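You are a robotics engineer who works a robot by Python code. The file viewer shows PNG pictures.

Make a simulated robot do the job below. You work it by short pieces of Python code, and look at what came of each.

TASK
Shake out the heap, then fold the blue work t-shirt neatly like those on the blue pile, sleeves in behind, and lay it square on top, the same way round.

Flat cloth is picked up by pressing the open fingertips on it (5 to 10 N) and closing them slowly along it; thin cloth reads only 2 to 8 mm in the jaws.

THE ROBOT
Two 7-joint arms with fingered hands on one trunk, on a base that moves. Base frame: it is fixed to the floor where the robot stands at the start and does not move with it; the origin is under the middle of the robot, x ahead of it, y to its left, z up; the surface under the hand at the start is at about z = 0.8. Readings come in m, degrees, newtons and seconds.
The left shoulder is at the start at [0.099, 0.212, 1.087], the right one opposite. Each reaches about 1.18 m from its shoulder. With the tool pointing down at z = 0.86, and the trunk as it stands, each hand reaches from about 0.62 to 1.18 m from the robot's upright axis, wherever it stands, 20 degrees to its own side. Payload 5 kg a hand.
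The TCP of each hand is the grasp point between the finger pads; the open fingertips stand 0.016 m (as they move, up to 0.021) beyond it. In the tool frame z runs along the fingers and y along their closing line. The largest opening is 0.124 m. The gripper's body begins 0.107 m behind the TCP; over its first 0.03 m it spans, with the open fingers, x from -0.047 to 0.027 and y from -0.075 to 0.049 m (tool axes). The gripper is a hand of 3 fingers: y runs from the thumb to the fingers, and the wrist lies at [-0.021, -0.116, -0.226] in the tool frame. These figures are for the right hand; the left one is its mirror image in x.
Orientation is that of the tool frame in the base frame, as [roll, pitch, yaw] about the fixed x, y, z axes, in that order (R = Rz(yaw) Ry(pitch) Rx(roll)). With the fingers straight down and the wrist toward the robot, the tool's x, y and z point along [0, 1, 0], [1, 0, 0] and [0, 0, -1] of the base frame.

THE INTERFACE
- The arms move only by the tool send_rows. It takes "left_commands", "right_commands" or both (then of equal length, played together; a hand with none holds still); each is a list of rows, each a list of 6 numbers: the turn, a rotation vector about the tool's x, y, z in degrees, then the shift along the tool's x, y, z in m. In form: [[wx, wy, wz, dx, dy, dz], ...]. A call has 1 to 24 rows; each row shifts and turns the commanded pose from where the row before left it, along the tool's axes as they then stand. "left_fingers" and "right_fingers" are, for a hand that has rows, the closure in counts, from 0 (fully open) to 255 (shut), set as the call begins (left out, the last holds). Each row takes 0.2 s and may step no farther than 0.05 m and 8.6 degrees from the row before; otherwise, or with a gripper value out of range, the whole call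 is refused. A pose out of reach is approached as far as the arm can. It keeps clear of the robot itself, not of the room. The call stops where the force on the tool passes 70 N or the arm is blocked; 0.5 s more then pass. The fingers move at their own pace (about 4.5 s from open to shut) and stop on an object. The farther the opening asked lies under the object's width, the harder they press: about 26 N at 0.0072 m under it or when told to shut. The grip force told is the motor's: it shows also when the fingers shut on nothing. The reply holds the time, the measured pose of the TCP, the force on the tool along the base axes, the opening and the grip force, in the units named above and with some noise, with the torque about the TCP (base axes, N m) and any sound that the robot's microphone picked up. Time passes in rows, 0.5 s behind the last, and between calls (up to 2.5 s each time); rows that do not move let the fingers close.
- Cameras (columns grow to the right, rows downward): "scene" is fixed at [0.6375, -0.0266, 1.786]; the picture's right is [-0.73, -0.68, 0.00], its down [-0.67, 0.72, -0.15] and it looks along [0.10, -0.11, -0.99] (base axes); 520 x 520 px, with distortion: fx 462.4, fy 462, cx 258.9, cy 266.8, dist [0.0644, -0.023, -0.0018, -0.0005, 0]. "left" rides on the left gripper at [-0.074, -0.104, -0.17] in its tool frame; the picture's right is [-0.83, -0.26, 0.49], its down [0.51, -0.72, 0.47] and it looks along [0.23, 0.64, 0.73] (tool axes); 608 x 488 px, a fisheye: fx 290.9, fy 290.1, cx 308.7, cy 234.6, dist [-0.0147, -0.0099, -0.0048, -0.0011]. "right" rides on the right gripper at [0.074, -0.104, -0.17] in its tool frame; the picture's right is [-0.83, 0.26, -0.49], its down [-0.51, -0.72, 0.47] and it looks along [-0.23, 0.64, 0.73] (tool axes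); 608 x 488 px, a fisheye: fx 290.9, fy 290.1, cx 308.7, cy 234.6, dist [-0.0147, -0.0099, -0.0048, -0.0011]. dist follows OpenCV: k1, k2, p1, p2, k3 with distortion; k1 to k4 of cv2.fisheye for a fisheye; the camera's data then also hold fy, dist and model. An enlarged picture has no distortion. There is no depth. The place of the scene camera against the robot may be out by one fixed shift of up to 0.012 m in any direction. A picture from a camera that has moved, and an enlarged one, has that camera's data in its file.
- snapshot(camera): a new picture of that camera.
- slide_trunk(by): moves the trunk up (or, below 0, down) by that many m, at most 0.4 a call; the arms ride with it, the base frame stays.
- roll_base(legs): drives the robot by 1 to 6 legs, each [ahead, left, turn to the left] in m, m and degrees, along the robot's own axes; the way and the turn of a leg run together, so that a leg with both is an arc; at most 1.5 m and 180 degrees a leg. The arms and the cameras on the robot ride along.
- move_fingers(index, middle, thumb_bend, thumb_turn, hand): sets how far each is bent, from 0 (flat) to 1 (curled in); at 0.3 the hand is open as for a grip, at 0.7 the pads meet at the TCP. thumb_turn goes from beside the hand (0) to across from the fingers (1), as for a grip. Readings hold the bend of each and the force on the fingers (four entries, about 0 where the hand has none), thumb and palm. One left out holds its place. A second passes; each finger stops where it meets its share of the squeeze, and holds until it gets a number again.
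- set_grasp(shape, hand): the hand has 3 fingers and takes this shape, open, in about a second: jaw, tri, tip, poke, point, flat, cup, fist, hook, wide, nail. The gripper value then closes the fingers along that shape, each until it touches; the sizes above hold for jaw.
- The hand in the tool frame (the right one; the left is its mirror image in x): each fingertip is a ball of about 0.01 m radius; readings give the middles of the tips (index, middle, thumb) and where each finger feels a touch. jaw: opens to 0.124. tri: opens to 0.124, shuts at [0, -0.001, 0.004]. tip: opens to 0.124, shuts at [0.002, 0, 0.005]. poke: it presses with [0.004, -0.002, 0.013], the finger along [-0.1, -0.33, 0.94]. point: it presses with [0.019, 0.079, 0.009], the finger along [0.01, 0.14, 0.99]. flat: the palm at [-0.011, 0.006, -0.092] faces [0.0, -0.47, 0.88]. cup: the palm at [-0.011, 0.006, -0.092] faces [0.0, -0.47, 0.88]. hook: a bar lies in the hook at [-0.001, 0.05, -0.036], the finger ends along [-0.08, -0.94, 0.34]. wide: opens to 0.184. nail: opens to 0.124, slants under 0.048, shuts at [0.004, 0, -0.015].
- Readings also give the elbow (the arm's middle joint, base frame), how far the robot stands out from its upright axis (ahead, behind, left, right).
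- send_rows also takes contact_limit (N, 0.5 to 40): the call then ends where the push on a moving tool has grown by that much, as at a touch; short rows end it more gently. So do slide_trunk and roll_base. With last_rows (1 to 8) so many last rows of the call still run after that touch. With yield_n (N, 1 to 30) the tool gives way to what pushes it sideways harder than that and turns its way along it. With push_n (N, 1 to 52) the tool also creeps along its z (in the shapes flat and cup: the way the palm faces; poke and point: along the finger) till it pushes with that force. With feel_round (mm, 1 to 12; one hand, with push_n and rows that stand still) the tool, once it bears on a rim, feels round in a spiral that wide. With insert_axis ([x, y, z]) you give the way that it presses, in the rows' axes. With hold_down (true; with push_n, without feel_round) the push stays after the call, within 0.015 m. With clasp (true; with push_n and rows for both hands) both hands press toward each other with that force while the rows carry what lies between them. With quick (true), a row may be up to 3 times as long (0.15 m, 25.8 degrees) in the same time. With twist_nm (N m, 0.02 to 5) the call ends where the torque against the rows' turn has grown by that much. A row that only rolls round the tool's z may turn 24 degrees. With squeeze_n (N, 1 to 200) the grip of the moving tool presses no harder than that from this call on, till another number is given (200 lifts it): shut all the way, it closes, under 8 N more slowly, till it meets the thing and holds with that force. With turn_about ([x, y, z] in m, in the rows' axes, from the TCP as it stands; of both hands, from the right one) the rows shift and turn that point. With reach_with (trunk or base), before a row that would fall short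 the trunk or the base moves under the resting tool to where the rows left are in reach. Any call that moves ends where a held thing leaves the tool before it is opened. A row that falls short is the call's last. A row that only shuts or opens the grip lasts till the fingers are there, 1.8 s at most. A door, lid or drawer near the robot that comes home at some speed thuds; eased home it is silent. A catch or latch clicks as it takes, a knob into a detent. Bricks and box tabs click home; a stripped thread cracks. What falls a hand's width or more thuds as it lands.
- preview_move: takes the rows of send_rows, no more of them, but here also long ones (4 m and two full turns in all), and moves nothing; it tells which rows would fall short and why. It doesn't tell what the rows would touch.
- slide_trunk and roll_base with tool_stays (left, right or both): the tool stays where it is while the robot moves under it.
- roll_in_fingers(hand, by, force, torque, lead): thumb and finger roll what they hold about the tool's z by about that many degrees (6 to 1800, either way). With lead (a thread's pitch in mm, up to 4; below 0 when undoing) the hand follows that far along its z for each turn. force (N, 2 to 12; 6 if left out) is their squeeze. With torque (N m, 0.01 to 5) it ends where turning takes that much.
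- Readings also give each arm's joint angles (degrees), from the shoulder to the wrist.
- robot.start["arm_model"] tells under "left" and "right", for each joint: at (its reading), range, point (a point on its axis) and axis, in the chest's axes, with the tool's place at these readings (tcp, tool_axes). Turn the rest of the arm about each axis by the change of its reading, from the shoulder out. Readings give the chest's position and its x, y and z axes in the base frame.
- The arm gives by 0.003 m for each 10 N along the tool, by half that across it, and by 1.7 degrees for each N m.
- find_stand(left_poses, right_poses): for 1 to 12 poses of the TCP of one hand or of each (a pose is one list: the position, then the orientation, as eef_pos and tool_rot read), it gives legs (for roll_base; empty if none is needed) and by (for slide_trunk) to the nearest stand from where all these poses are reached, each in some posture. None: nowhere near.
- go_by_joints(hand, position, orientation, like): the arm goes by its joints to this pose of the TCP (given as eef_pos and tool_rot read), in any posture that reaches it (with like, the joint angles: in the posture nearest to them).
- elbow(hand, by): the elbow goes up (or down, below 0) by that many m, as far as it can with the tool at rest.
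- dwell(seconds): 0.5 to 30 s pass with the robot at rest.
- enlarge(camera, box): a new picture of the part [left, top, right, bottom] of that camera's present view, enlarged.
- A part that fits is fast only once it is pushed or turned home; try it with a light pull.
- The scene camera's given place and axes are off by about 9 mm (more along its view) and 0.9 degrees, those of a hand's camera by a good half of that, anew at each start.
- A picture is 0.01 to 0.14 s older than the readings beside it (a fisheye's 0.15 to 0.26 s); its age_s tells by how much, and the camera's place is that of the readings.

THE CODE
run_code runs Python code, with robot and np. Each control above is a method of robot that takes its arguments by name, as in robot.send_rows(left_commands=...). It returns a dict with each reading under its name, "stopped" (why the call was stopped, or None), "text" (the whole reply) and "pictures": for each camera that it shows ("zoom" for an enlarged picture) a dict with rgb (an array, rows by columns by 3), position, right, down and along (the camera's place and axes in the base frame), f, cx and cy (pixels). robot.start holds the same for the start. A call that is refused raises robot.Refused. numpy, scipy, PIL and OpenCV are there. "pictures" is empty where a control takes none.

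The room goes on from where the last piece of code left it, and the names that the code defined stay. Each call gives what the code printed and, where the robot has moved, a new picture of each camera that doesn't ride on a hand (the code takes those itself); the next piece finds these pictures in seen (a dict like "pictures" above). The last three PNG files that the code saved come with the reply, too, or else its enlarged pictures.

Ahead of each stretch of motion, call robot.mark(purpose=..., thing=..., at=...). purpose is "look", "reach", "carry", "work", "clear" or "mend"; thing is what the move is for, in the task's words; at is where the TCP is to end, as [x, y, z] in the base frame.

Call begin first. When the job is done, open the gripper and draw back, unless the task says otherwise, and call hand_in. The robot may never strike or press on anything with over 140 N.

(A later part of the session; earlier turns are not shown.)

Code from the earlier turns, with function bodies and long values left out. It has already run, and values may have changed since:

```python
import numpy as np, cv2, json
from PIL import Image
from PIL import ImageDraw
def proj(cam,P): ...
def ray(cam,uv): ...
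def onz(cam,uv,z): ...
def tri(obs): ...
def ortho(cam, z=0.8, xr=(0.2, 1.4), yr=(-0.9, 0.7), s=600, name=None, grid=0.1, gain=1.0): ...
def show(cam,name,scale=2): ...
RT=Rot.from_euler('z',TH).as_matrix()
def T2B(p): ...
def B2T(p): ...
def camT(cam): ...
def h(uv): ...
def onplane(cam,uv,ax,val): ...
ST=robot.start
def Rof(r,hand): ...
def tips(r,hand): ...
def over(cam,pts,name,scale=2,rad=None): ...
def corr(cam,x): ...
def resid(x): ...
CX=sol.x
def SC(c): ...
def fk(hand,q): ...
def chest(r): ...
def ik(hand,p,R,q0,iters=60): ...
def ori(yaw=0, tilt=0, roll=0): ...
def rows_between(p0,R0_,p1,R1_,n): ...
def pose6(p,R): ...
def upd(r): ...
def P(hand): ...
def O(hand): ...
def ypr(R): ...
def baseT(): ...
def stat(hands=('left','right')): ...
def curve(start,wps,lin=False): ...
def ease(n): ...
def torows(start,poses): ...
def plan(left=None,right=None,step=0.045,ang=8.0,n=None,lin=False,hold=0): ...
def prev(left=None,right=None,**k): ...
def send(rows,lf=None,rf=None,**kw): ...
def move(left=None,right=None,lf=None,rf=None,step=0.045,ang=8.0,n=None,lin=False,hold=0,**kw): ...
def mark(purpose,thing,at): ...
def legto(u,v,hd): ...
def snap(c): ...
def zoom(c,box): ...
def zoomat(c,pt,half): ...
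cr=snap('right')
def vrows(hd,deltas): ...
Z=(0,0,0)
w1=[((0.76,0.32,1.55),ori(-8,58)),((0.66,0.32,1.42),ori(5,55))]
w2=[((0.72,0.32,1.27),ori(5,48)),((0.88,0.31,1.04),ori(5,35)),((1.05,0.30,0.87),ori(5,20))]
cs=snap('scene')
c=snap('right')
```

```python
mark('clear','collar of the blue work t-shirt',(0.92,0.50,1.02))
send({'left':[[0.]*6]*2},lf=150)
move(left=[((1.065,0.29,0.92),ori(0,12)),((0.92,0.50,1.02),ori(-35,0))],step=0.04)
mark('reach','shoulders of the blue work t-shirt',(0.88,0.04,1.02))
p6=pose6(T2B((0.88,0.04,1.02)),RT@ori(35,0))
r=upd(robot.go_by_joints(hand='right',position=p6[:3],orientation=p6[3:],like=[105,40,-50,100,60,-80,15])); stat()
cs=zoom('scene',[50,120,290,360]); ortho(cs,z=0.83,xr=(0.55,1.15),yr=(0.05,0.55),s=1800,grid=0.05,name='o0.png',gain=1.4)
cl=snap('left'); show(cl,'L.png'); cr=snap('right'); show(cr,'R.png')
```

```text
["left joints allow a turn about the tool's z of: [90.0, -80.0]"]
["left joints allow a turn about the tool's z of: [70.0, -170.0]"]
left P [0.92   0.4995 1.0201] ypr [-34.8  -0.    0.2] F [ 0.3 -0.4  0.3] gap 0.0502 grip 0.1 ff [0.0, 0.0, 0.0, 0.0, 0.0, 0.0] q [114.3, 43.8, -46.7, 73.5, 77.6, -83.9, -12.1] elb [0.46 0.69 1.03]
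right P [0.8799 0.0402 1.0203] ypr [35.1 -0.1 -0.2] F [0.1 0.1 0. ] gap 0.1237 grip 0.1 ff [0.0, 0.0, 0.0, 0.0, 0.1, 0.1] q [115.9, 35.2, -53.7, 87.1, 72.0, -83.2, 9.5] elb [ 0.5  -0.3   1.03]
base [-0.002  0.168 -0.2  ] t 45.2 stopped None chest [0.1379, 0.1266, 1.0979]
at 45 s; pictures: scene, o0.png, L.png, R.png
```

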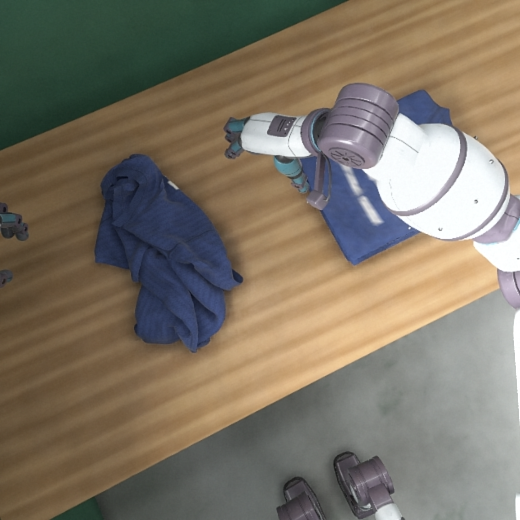

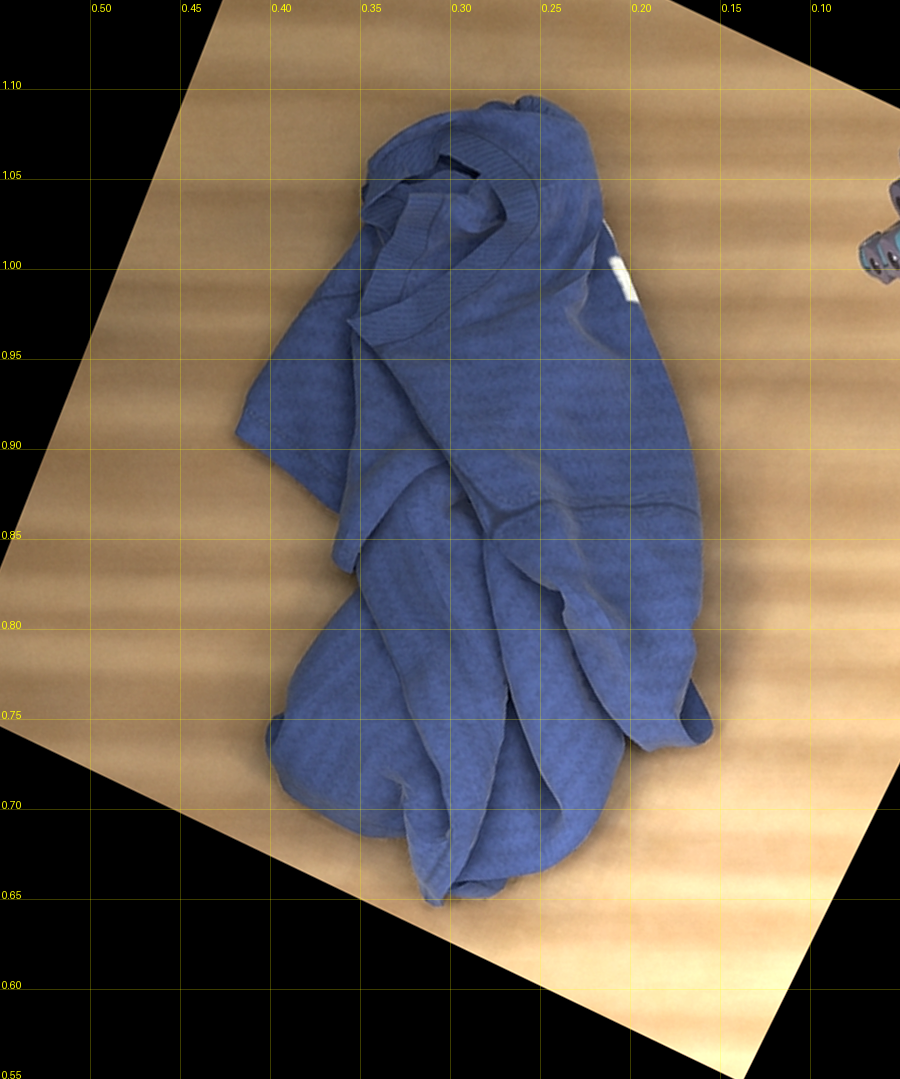

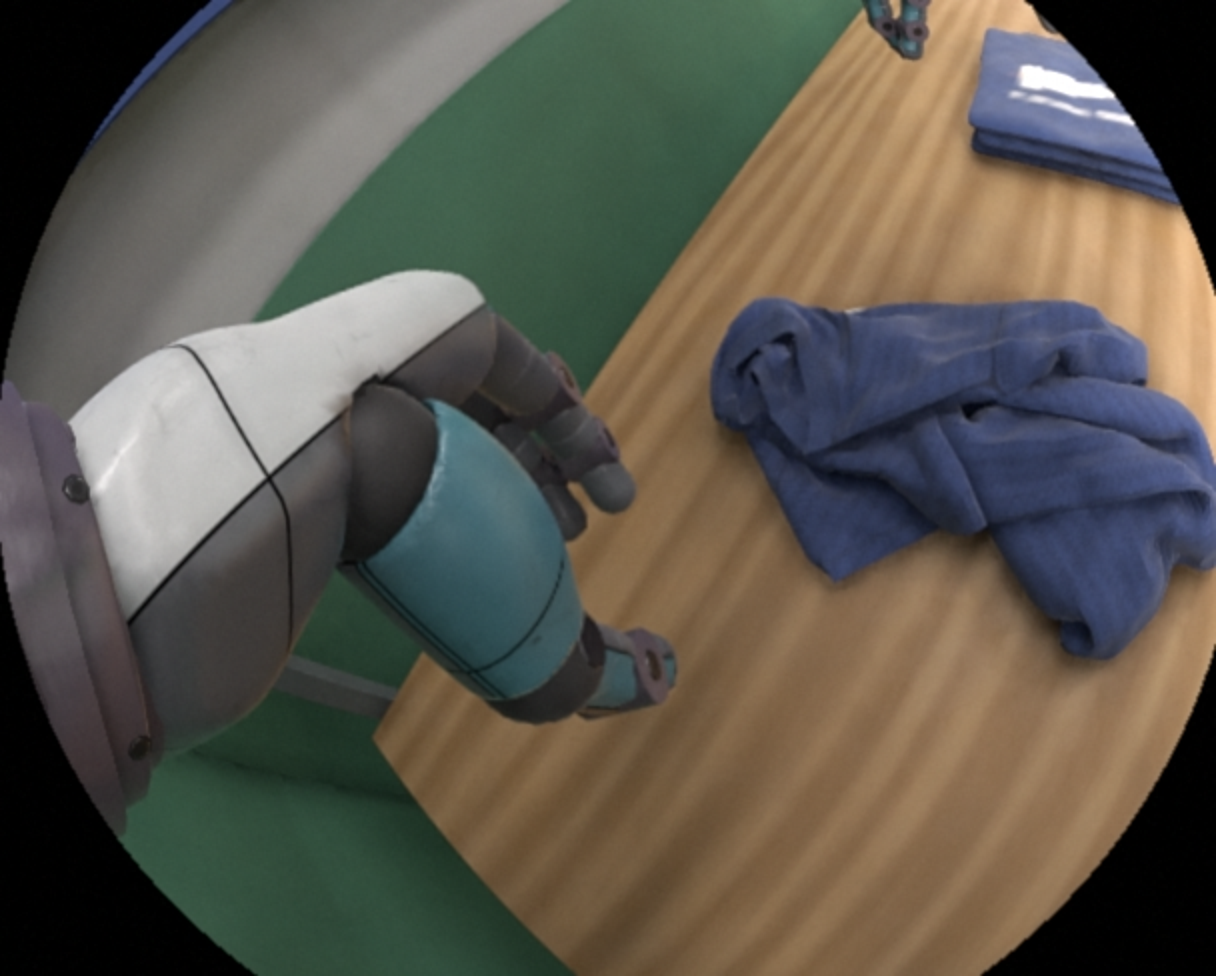

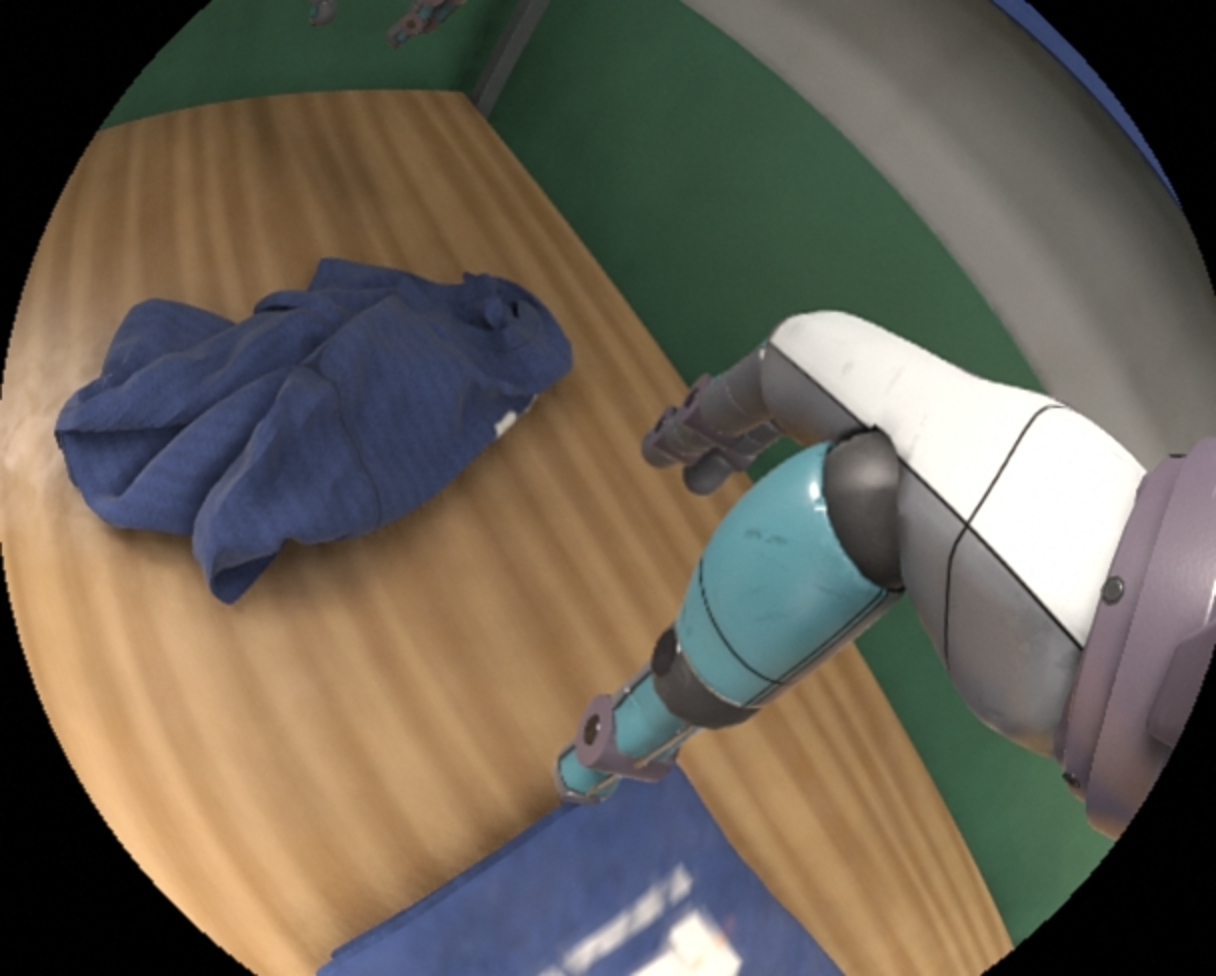

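```python
def bright(cam,g=1.6):
    c=dict(cam); c['rgb']=np.clip((cam['rgb'].astype(float)-15)*g,0,255).astype(np.uint8); return c
a=zoomat('scene',(0.92,0.32,0.83),55); show(bright(a),'z1.png')
b=zoomat('left',(0.93,0.33,0.83),75); show(bright(b),'z2.png')
c=zoomat('right',(0.89,0.29,0.84),65); show(bright(c),'z3.png')
```

```text
at 45 s; pictures: z1.png, z2.png, z3.png
```

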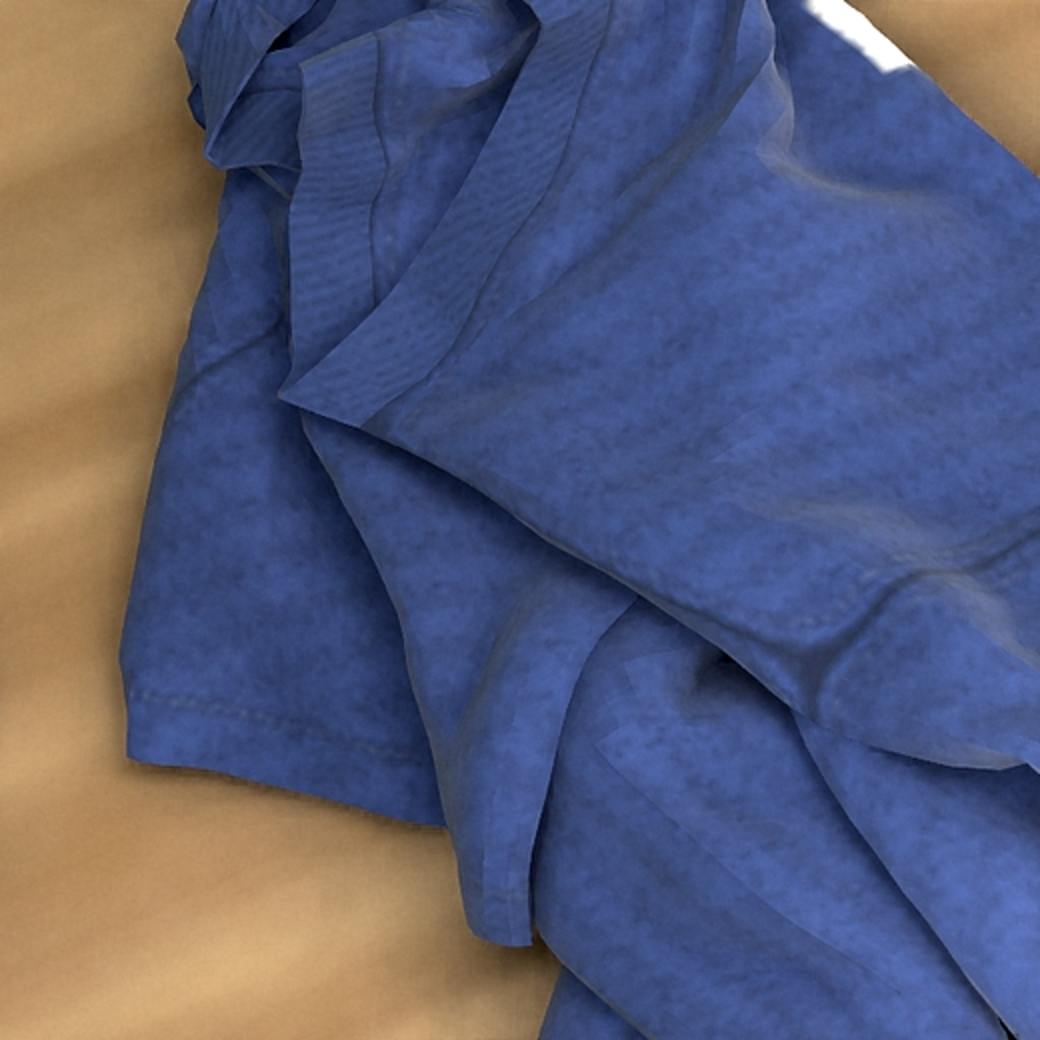

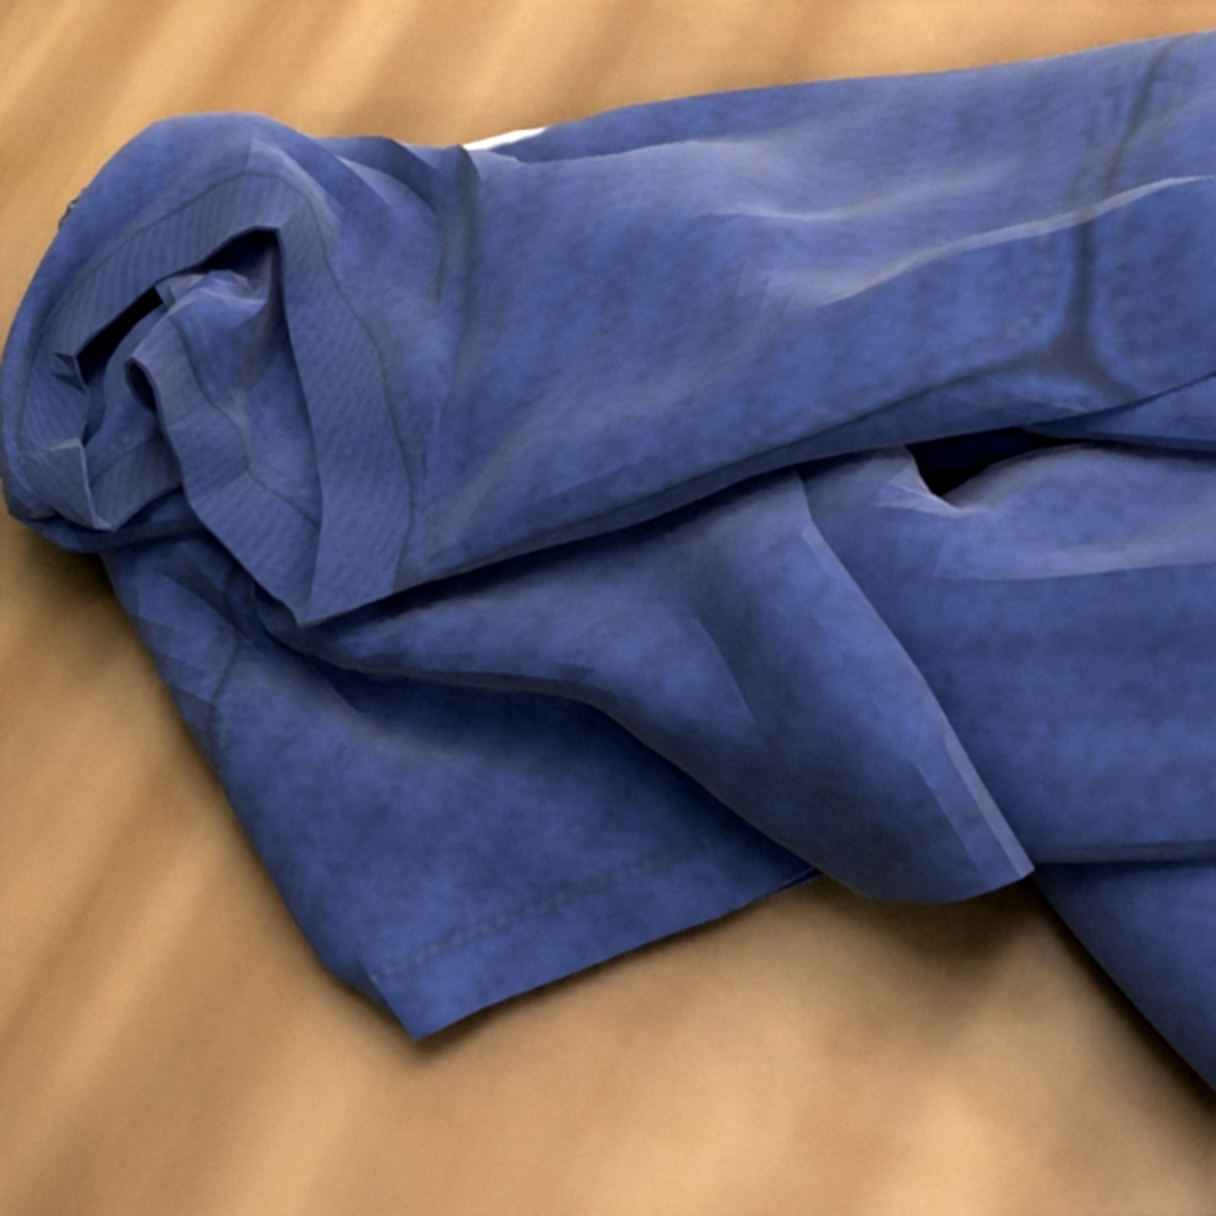

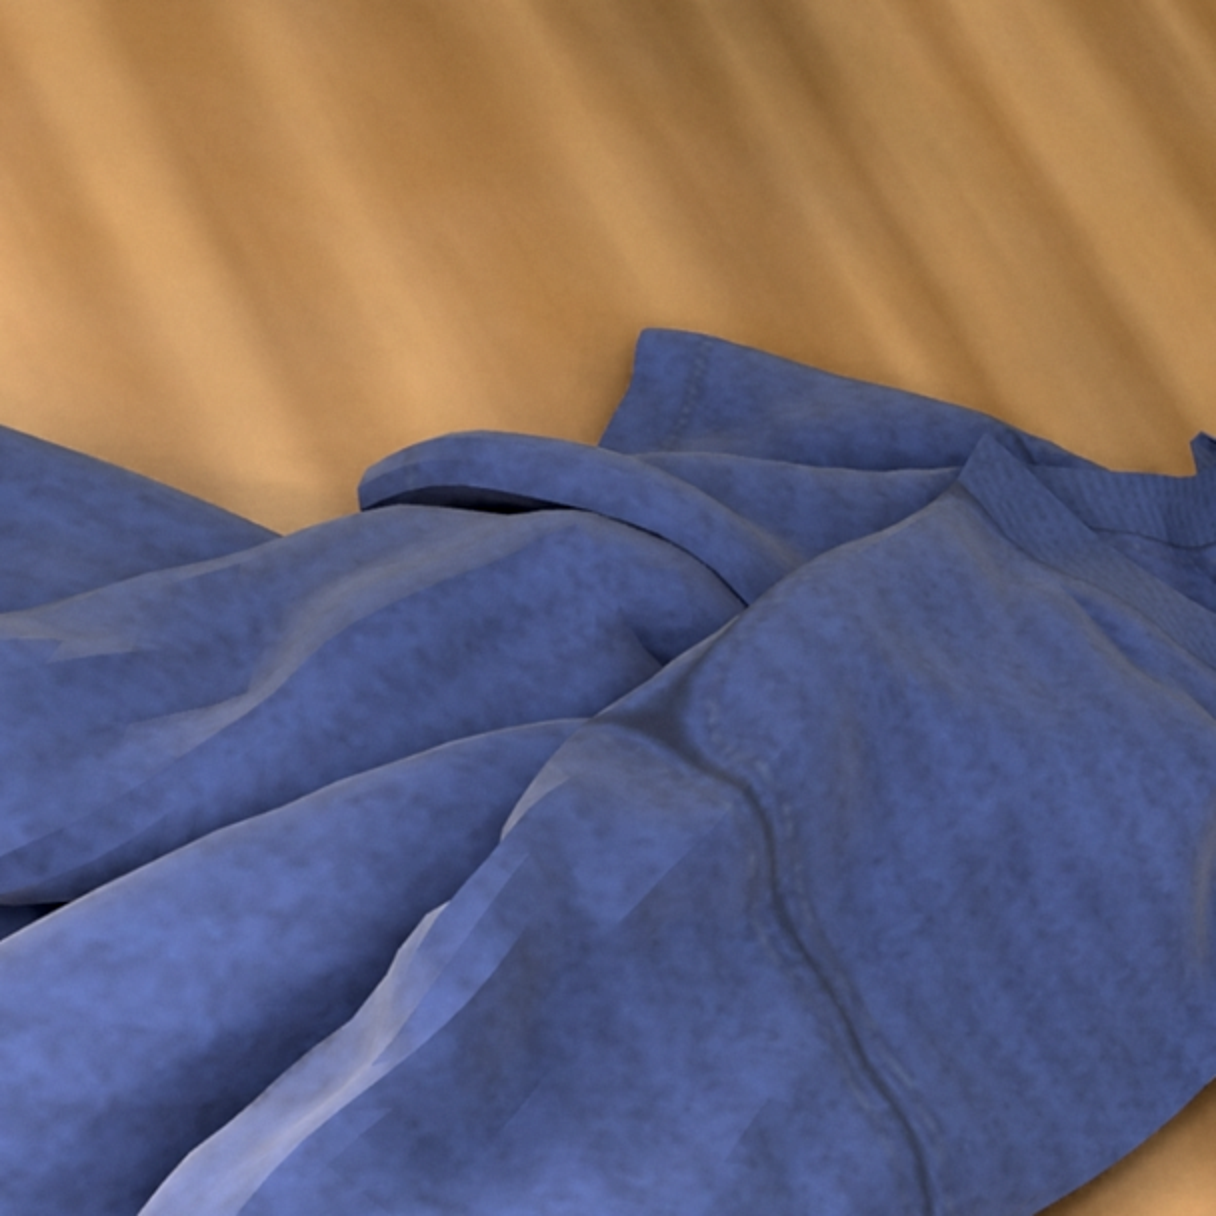

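```python
def HC(cam,hand):
    # apply start-up hand camera mounting correction, in the tool frame
    x=CX[6:12] if hand=='left' else CX[12:18]; Rs=Rof(ST,hand); Rn=O(hand)
    return corr(cam,np.r_[Rn@Rs.T@x[:3],Rn@Rs.T@x[3:]])
for nm,bb,cc in (('raw',b,c),('cor',HC(b,'left'),HC(c,'right'))):
    print(nm)
    print('R shoulder',tri([(a,h((806,668))),(bb,h((1066,358))),(cc,h((662,716)))]))
    print('R neck',tri([(a,h((279,397))),(bb,h((303,626))),(cc,h((987,433)))]))
    print('L cuff',tri([(a,h((127,757))),(bb,h((417,1040))),(cc,h((645,329)))]))
    print('L seam',tri([(a,h((180,400))),(bb,h((212,715)))]))
    print('L seam2',tri([(a,h((280,322))),(bb,h((243,610)))]))
    print('L neck',tri([(a,h((218,168))),(bb,h((103,528))),(cc,h((1200,433)))]))
    print('fold tip',tri([(a,h((531,945))),(bb,h((1032,870))),(cc,h((360,508)))]))
    print('R seam bend',tri([(a,h((915,575))),(bb,h((1083,225))),(cc,h((745,790)))]))
    print('hole',tri([(a,h((722,660))),(bb,h((945,490)))]))
```

```text
raw
R shoulder (array([0.8549828 , 0.26896032, 0.86920004]), array([0.0037, 0.0037, 0.007 ]))
R neck (array([0.96640446, 0.3516175 , 0.84839694]), array([0.003 , 0.0041, 0.0064]))
L cuff (array([0.91437299, 0.41952582, 0.81837869]), array([0.0032, 0.0044, 0.0064]))
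L seam (array([0.97574393, 0.37526533, 0.83901908]), array([0.0007, 0.0007]))
L seam2 (array([0.98317998, 0.34821317, 0.83759925]), array([0.001, 0.001]))
L neck (array([1.02149268, 0.34343145, 0.85167855]), array([0.004 , 0.0037, 0.0075]))
fold tip (array([0.83136287, 0.35141136, 0.83929434]), array([0.0031, 0.0041, 0.0068]))
R seam bend (array([0.8609256 , 0.24256129, 0.87508033]), array([0.0025, 0.0041, 0.006 ]))
hole (array([0.86432435, 0.28843068, 0.85120488]), array([0.0017, 0.0017]))
cor
R shoulder (array([0.85387861, 0.27197968, 0.86602325]), array([0.0015, 0.0017, 0.0028]))
R neck (array([0.96527572, 0.35494258, 0.84600372]), array([0.001 , 0.0021, 0.0023]))
L cuff (array([0.91284002, 0.42277842, 0.81671726]), array([0.0004, 0.0017, 0.0016]))
L seam (array([0.97971684, 0.37710583, 0.83033859]), array([0.0001, 0.0001]))
L seam2 (array([0.98706476, 0.34974147, 0.82919462]), array([0.0004, 0.0004]))
L neck (array([1.02054507, 0.34679002, 0.84912511]), array([0.0021, 0.0021, 0.0034]))
fold tip (array([0.82993945, 0.35457059, 0.83688215]), array([0.0012, 0.0016, 0.0022]))
R seam bend (array([0.85991677, 0.24549809, 0.87170683]), array([0.0043, 0.0031, 0.0036]))
hole (array([0.86658748, 0.28928346, 0.84280186]), array([0.0017, 0.0017]))
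at 45 s; pictures: none, as the robot has not moved
```

```python
def zoomc(cname,pt,half):
    z=zoomat(cname,pt,half); return z if cname=='scene' else HC(z,cname)
a=zoomc('scene',(0.78,0.2,0.84),44); show(bright(a),'z1.png')
b=zoomc('left',(0.78,0.2,0.85),55); show(bright(b),'z2.png')
c=zoomc('right',(0.78,0.19,0.84),65); show(bright(c),'z3.png')
```

```text
at 45 s; pictures: z1.png, z2.png, z3.png
```

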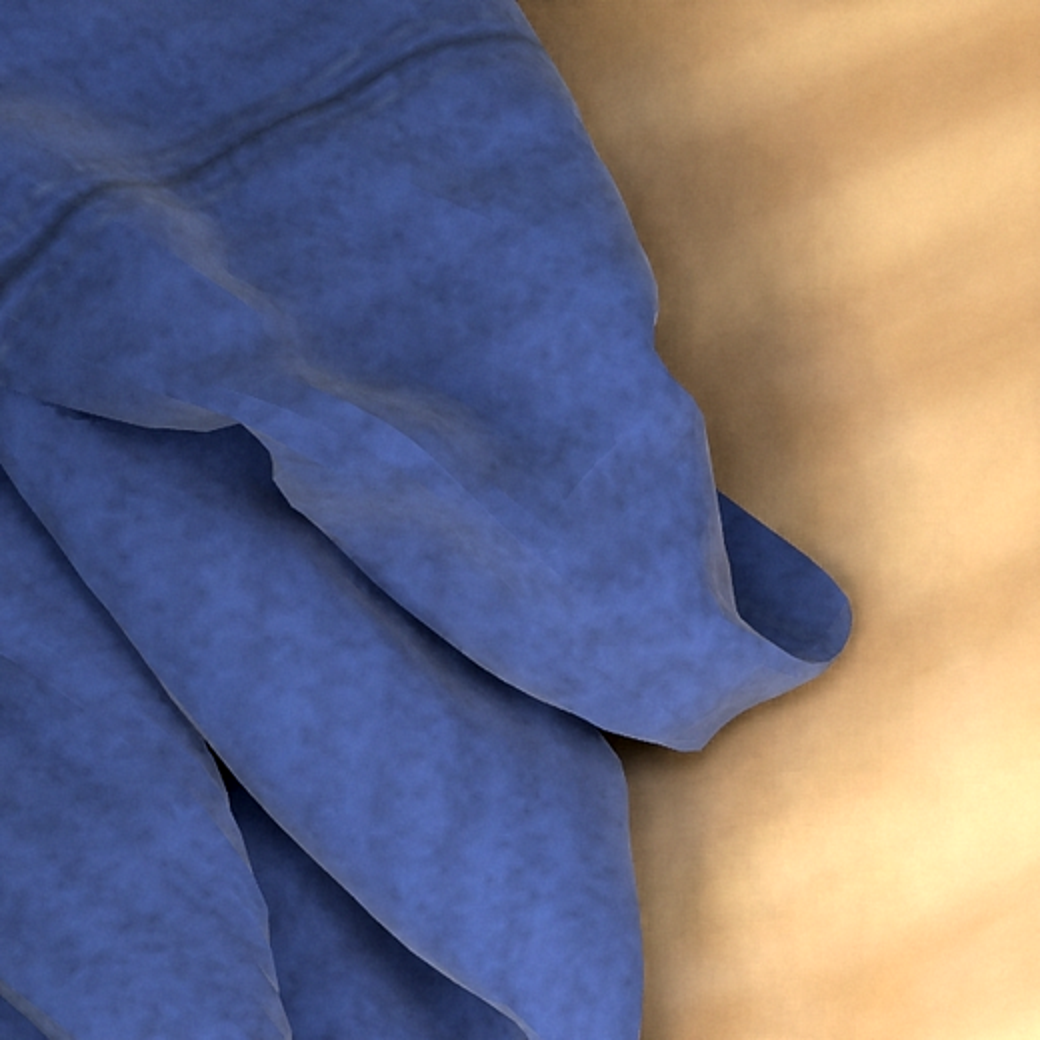

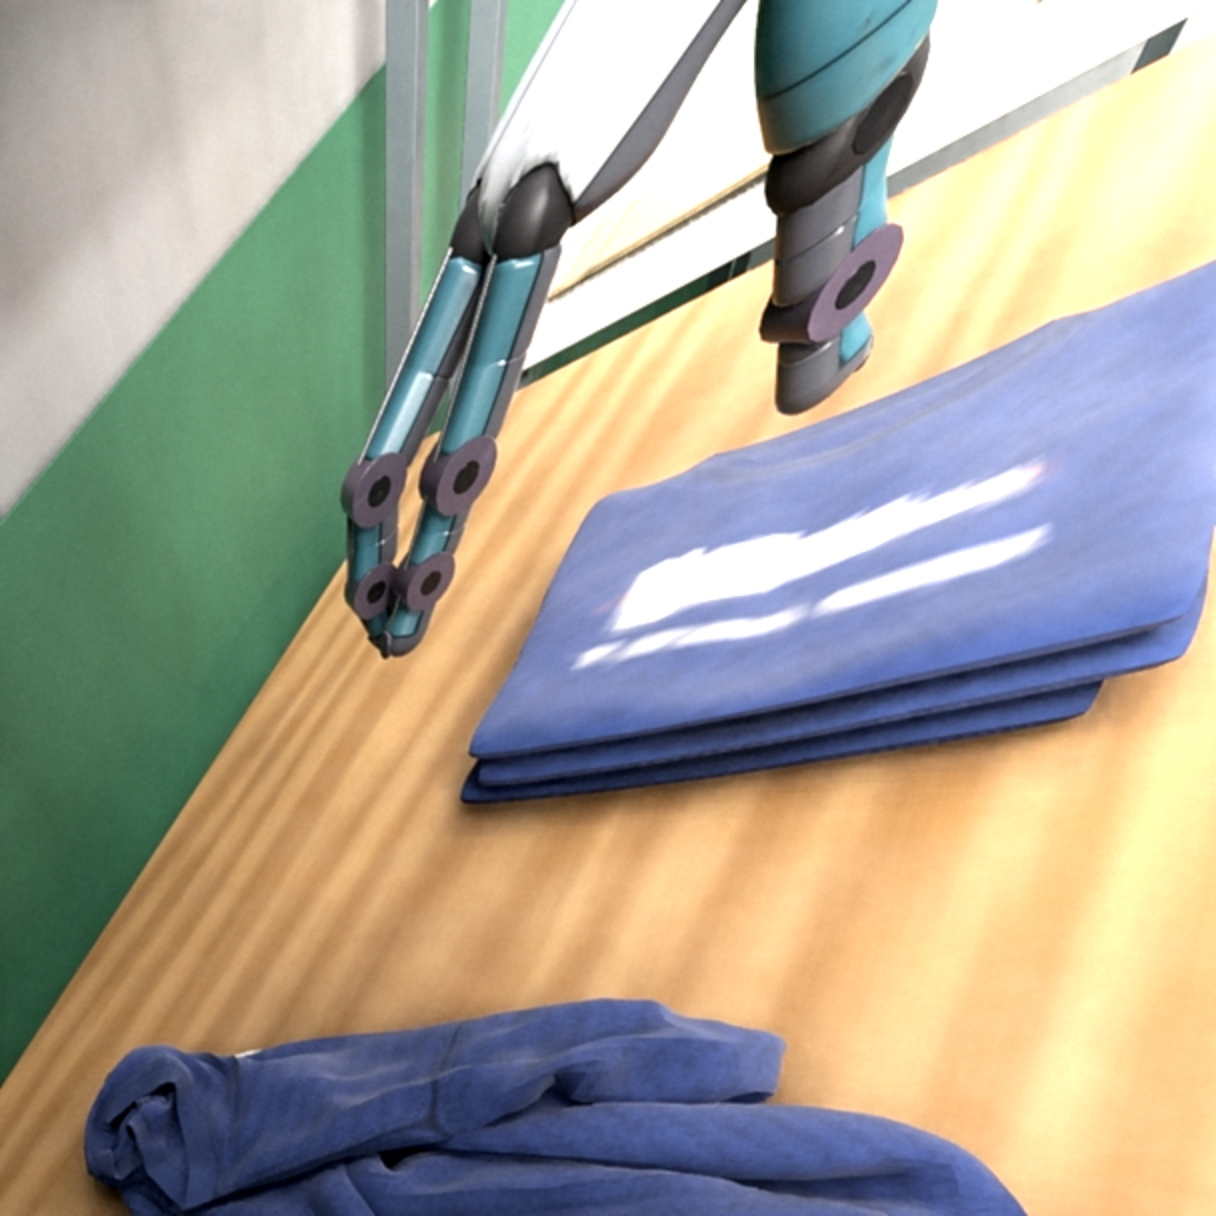

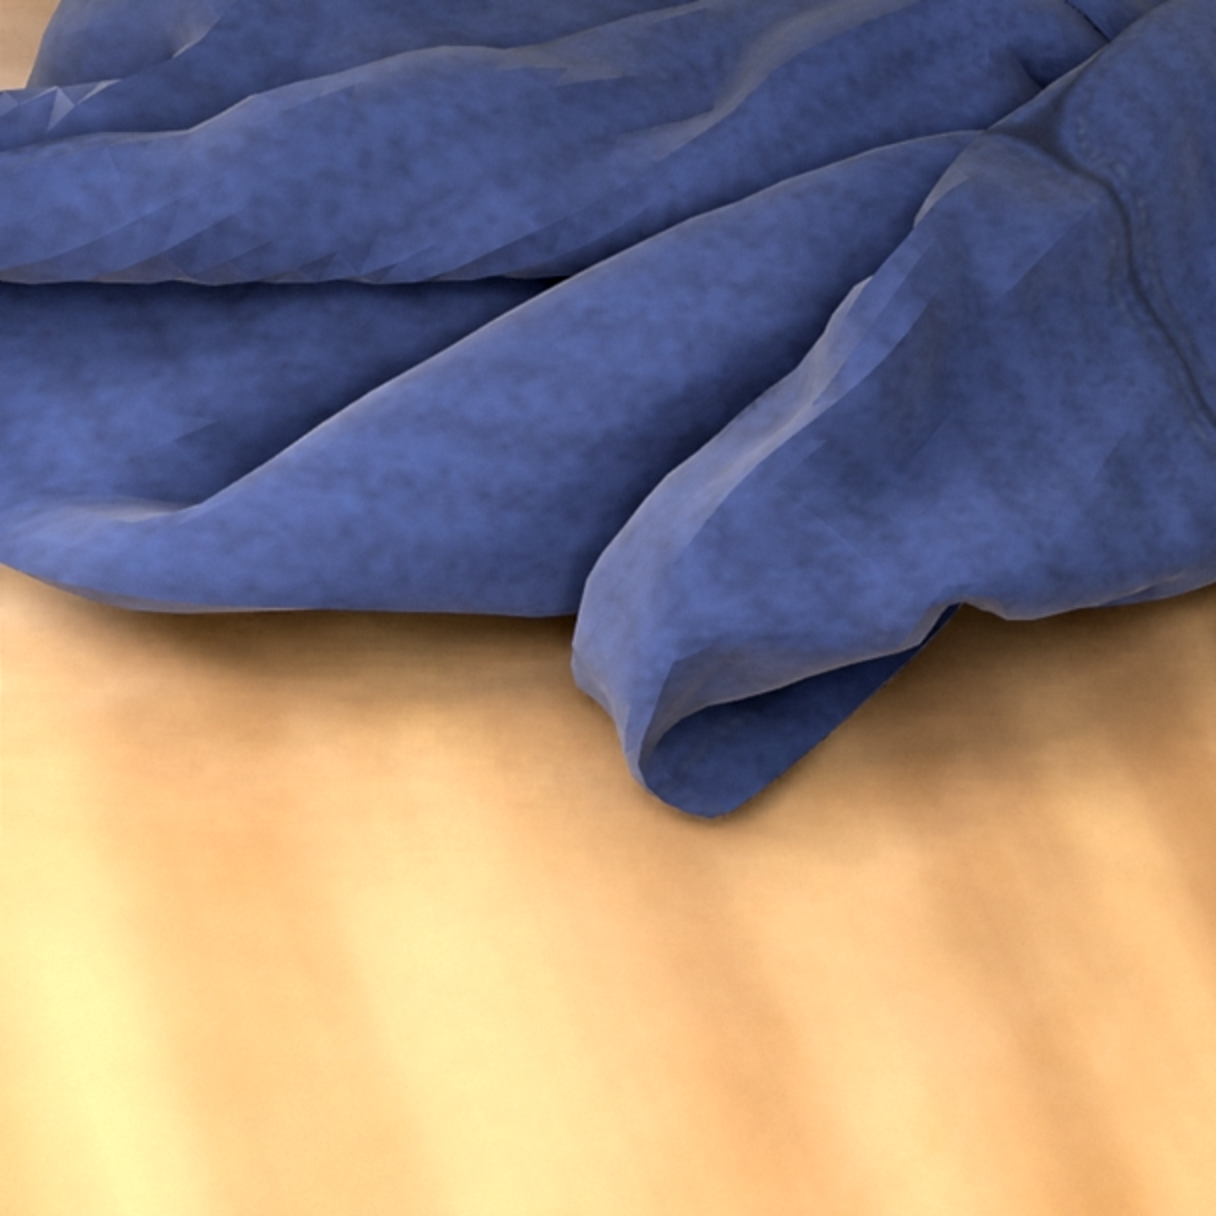

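```python
def epi(camA,uvs,camB,name,zs=(0.80,0.82,0.84,0.86,0.88,0.90),scale=2):
    I=Image.fromarray(bright(camB)['rgb']); I=I.resize((I.width*scale,I.height*scale),Image.BICUBIC); D=ImageDraw.Draw(I)
    for i,uv in enumerate(uvs):
        pts=[(proj(camB,onz(camA,uv,z))+.5)*scale for z in zs]
        D.line([tuple(p) for p in pts],fill=(255,80,80))
        for p,z in zip(pts,zs): D.ellipse([p[0]-2,p[1]-2,p[0]+2,p[1]+2],fill=(255,255,0)); D.text((p[0]+3,p[1]),'%d:%d'%(i,round(z*100)),fill=(255,255,0))
    I.save(name)
uvs=[h((243,424)),h((700,750)),h((738,615)),h((850,615)),h((480,600)),h((520,760))]
epi(a,uvs,c,'z3.png')
print(tri([(a,h((243,424))),(c,h((866,281)))]))
print(tri([(a,h((738,615))),(c,h((675,662)))]))
print(tri([(a,h((700,750))),(c,h((576,675)))]))
print(tri([(a,h((655,345))),(c,h((965,600)))]))
ortho(bright(a),z=0.86,xr=(0.68,0.9),yr=(0.11,0.32),s=4000,grid=0.02,name='o0.png')
```

```text
(array([0.80844836, 0.2357133 , 0.87469197]), array([0.0022, 0.0022]))
(array([0.74995897, 0.17367493, 0.85157935]), array([0.0026, 0.0026]))
(array([0.73517389, 0.18972917, 0.82061121]), array([0.0025, 0.0025]))
(array([0.79861899, 0.16590959, 0.85373104]), array([0.0017, 0.0017]))
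at 45 s; pictures: z3.png, o0.png
```

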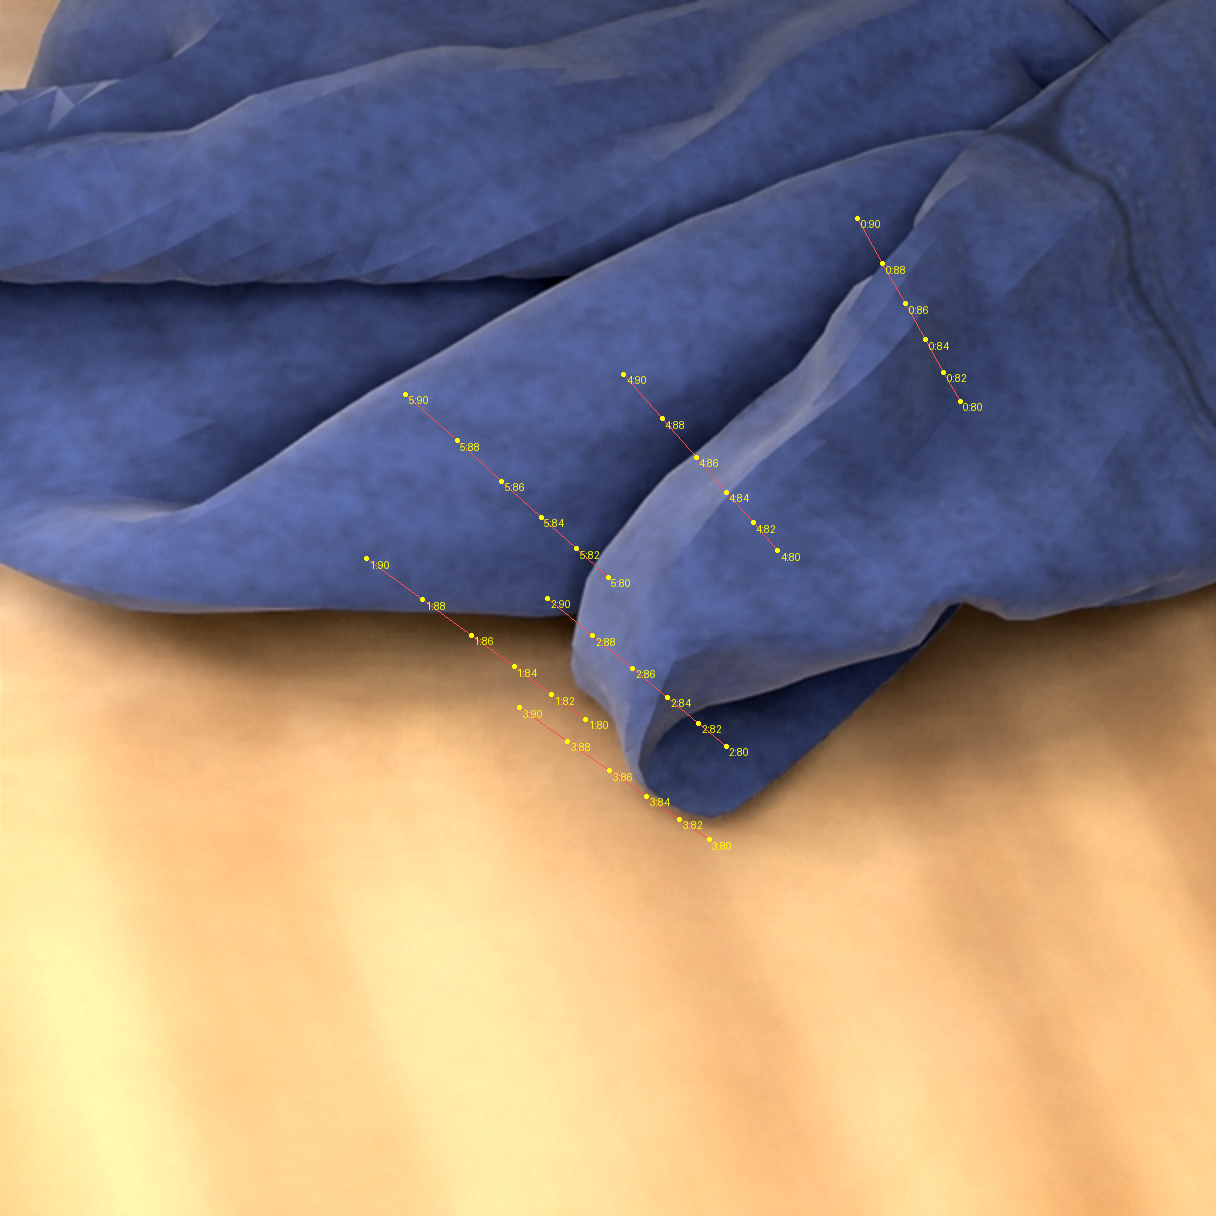

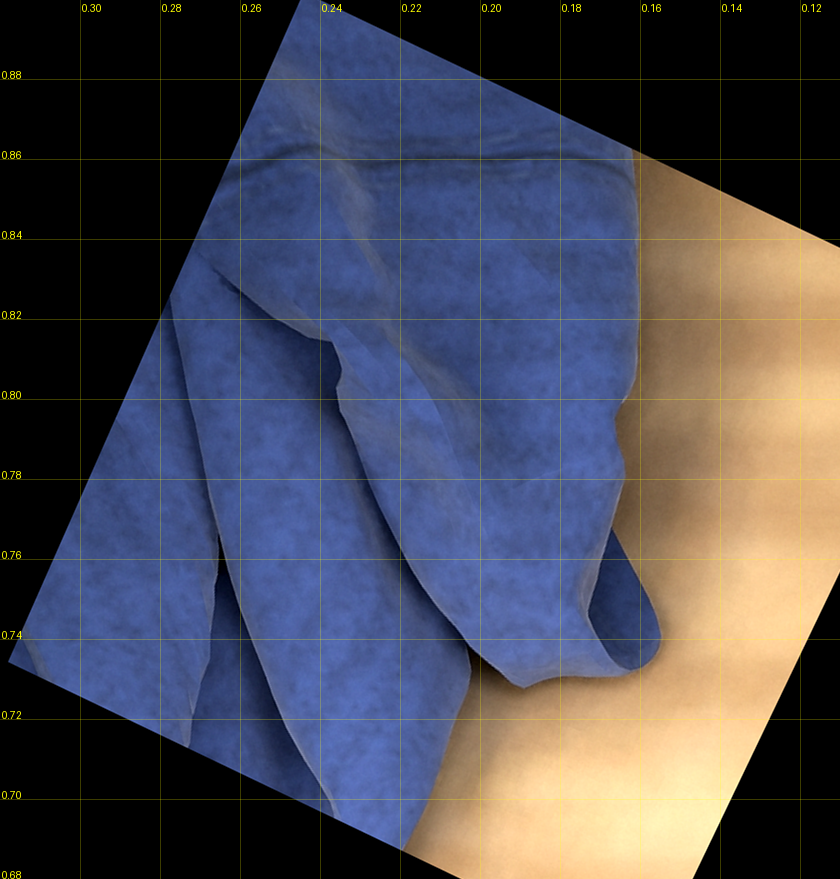

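```python
RR=ori(-35,0); RL=ori(-55,0)
wr=[((0.81,0.19,0.96),ori(-22,0)),((0.795,0.219,0.90),RR)]
wl=[((0.915,0.42,0.92),RL),((0.915,0.405,0.86),RL)]
prev(left=wl+[((0.915,0.405,0.82),RL)],right=wr+[((0.795,0.219,0.86),RR)])
mark('reach','sleeves of the blue work t-shirt',(0.795,0.219,0.86))
move(left=wl,right=wr,lf=165,rf=165,step=0.025,ang=5.5,hold=2); stat()
cl=HC(snap('left'),'left'); over(cl,[(0.913,0.423,0.817),(0.915,0.405,0.81)],'L.png'); cr=HC(snap('right'),'right'); over(cr,[(0.795,0.219,0.868),(0.808,0.236,0.875)],'R.png')
```

```text
12 rows; every row is in reach
left fingertips at the last pose, as now bent (base frame): [[0.998, 0.014, 0.815], [1.023, 0.019, 0.815], [0.99, 0.085, 0.817]]
right fingertips at the last pose, as now bent (base frame): [[0.868, -0.134, 0.856], [0.848, -0.149, 0.855], [0.781, -0.02, 0.859]]
["left joints allow a turn about the tool's z of: [80.0, -70.0]", "right joints allow a turn about the tool's z of: [80.0, -260.0]"]
left P [0.9147 0.4048 0.8604] ypr [-55.2  -0.   -0. ] F [ 0.3 -0.3  0.2] gap 0.0429 grip 0.2 ff [0.0, 0.1, 0.1, 0.0, 0.0, 0.0] q [103.1, 38.9, -48.4, 74.2, 82.7, -76.9, -29.7] elb [0.47 0.66 0.96]
right P [0.7953 0.2195 0.9011] ypr [-35.1  -0.1   0.1] F [-0.1  0.1  0.2] gap 0.0439 grip 0.1 ff [0.1, 0.1, 0.0, 0.0, 0.1, 0.0] q [126.8, 17.6, -85.8, 96.2, 55.8, -107.3, 106.8] elb [ 0.57 -0.16  1.09]
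base [-0.002  0.168 -0.2  ] t 49.2 stopped None chest [0.138, 0.1264, 1.0977]
at 49 s; pictures: scene, L.png, R.png
```

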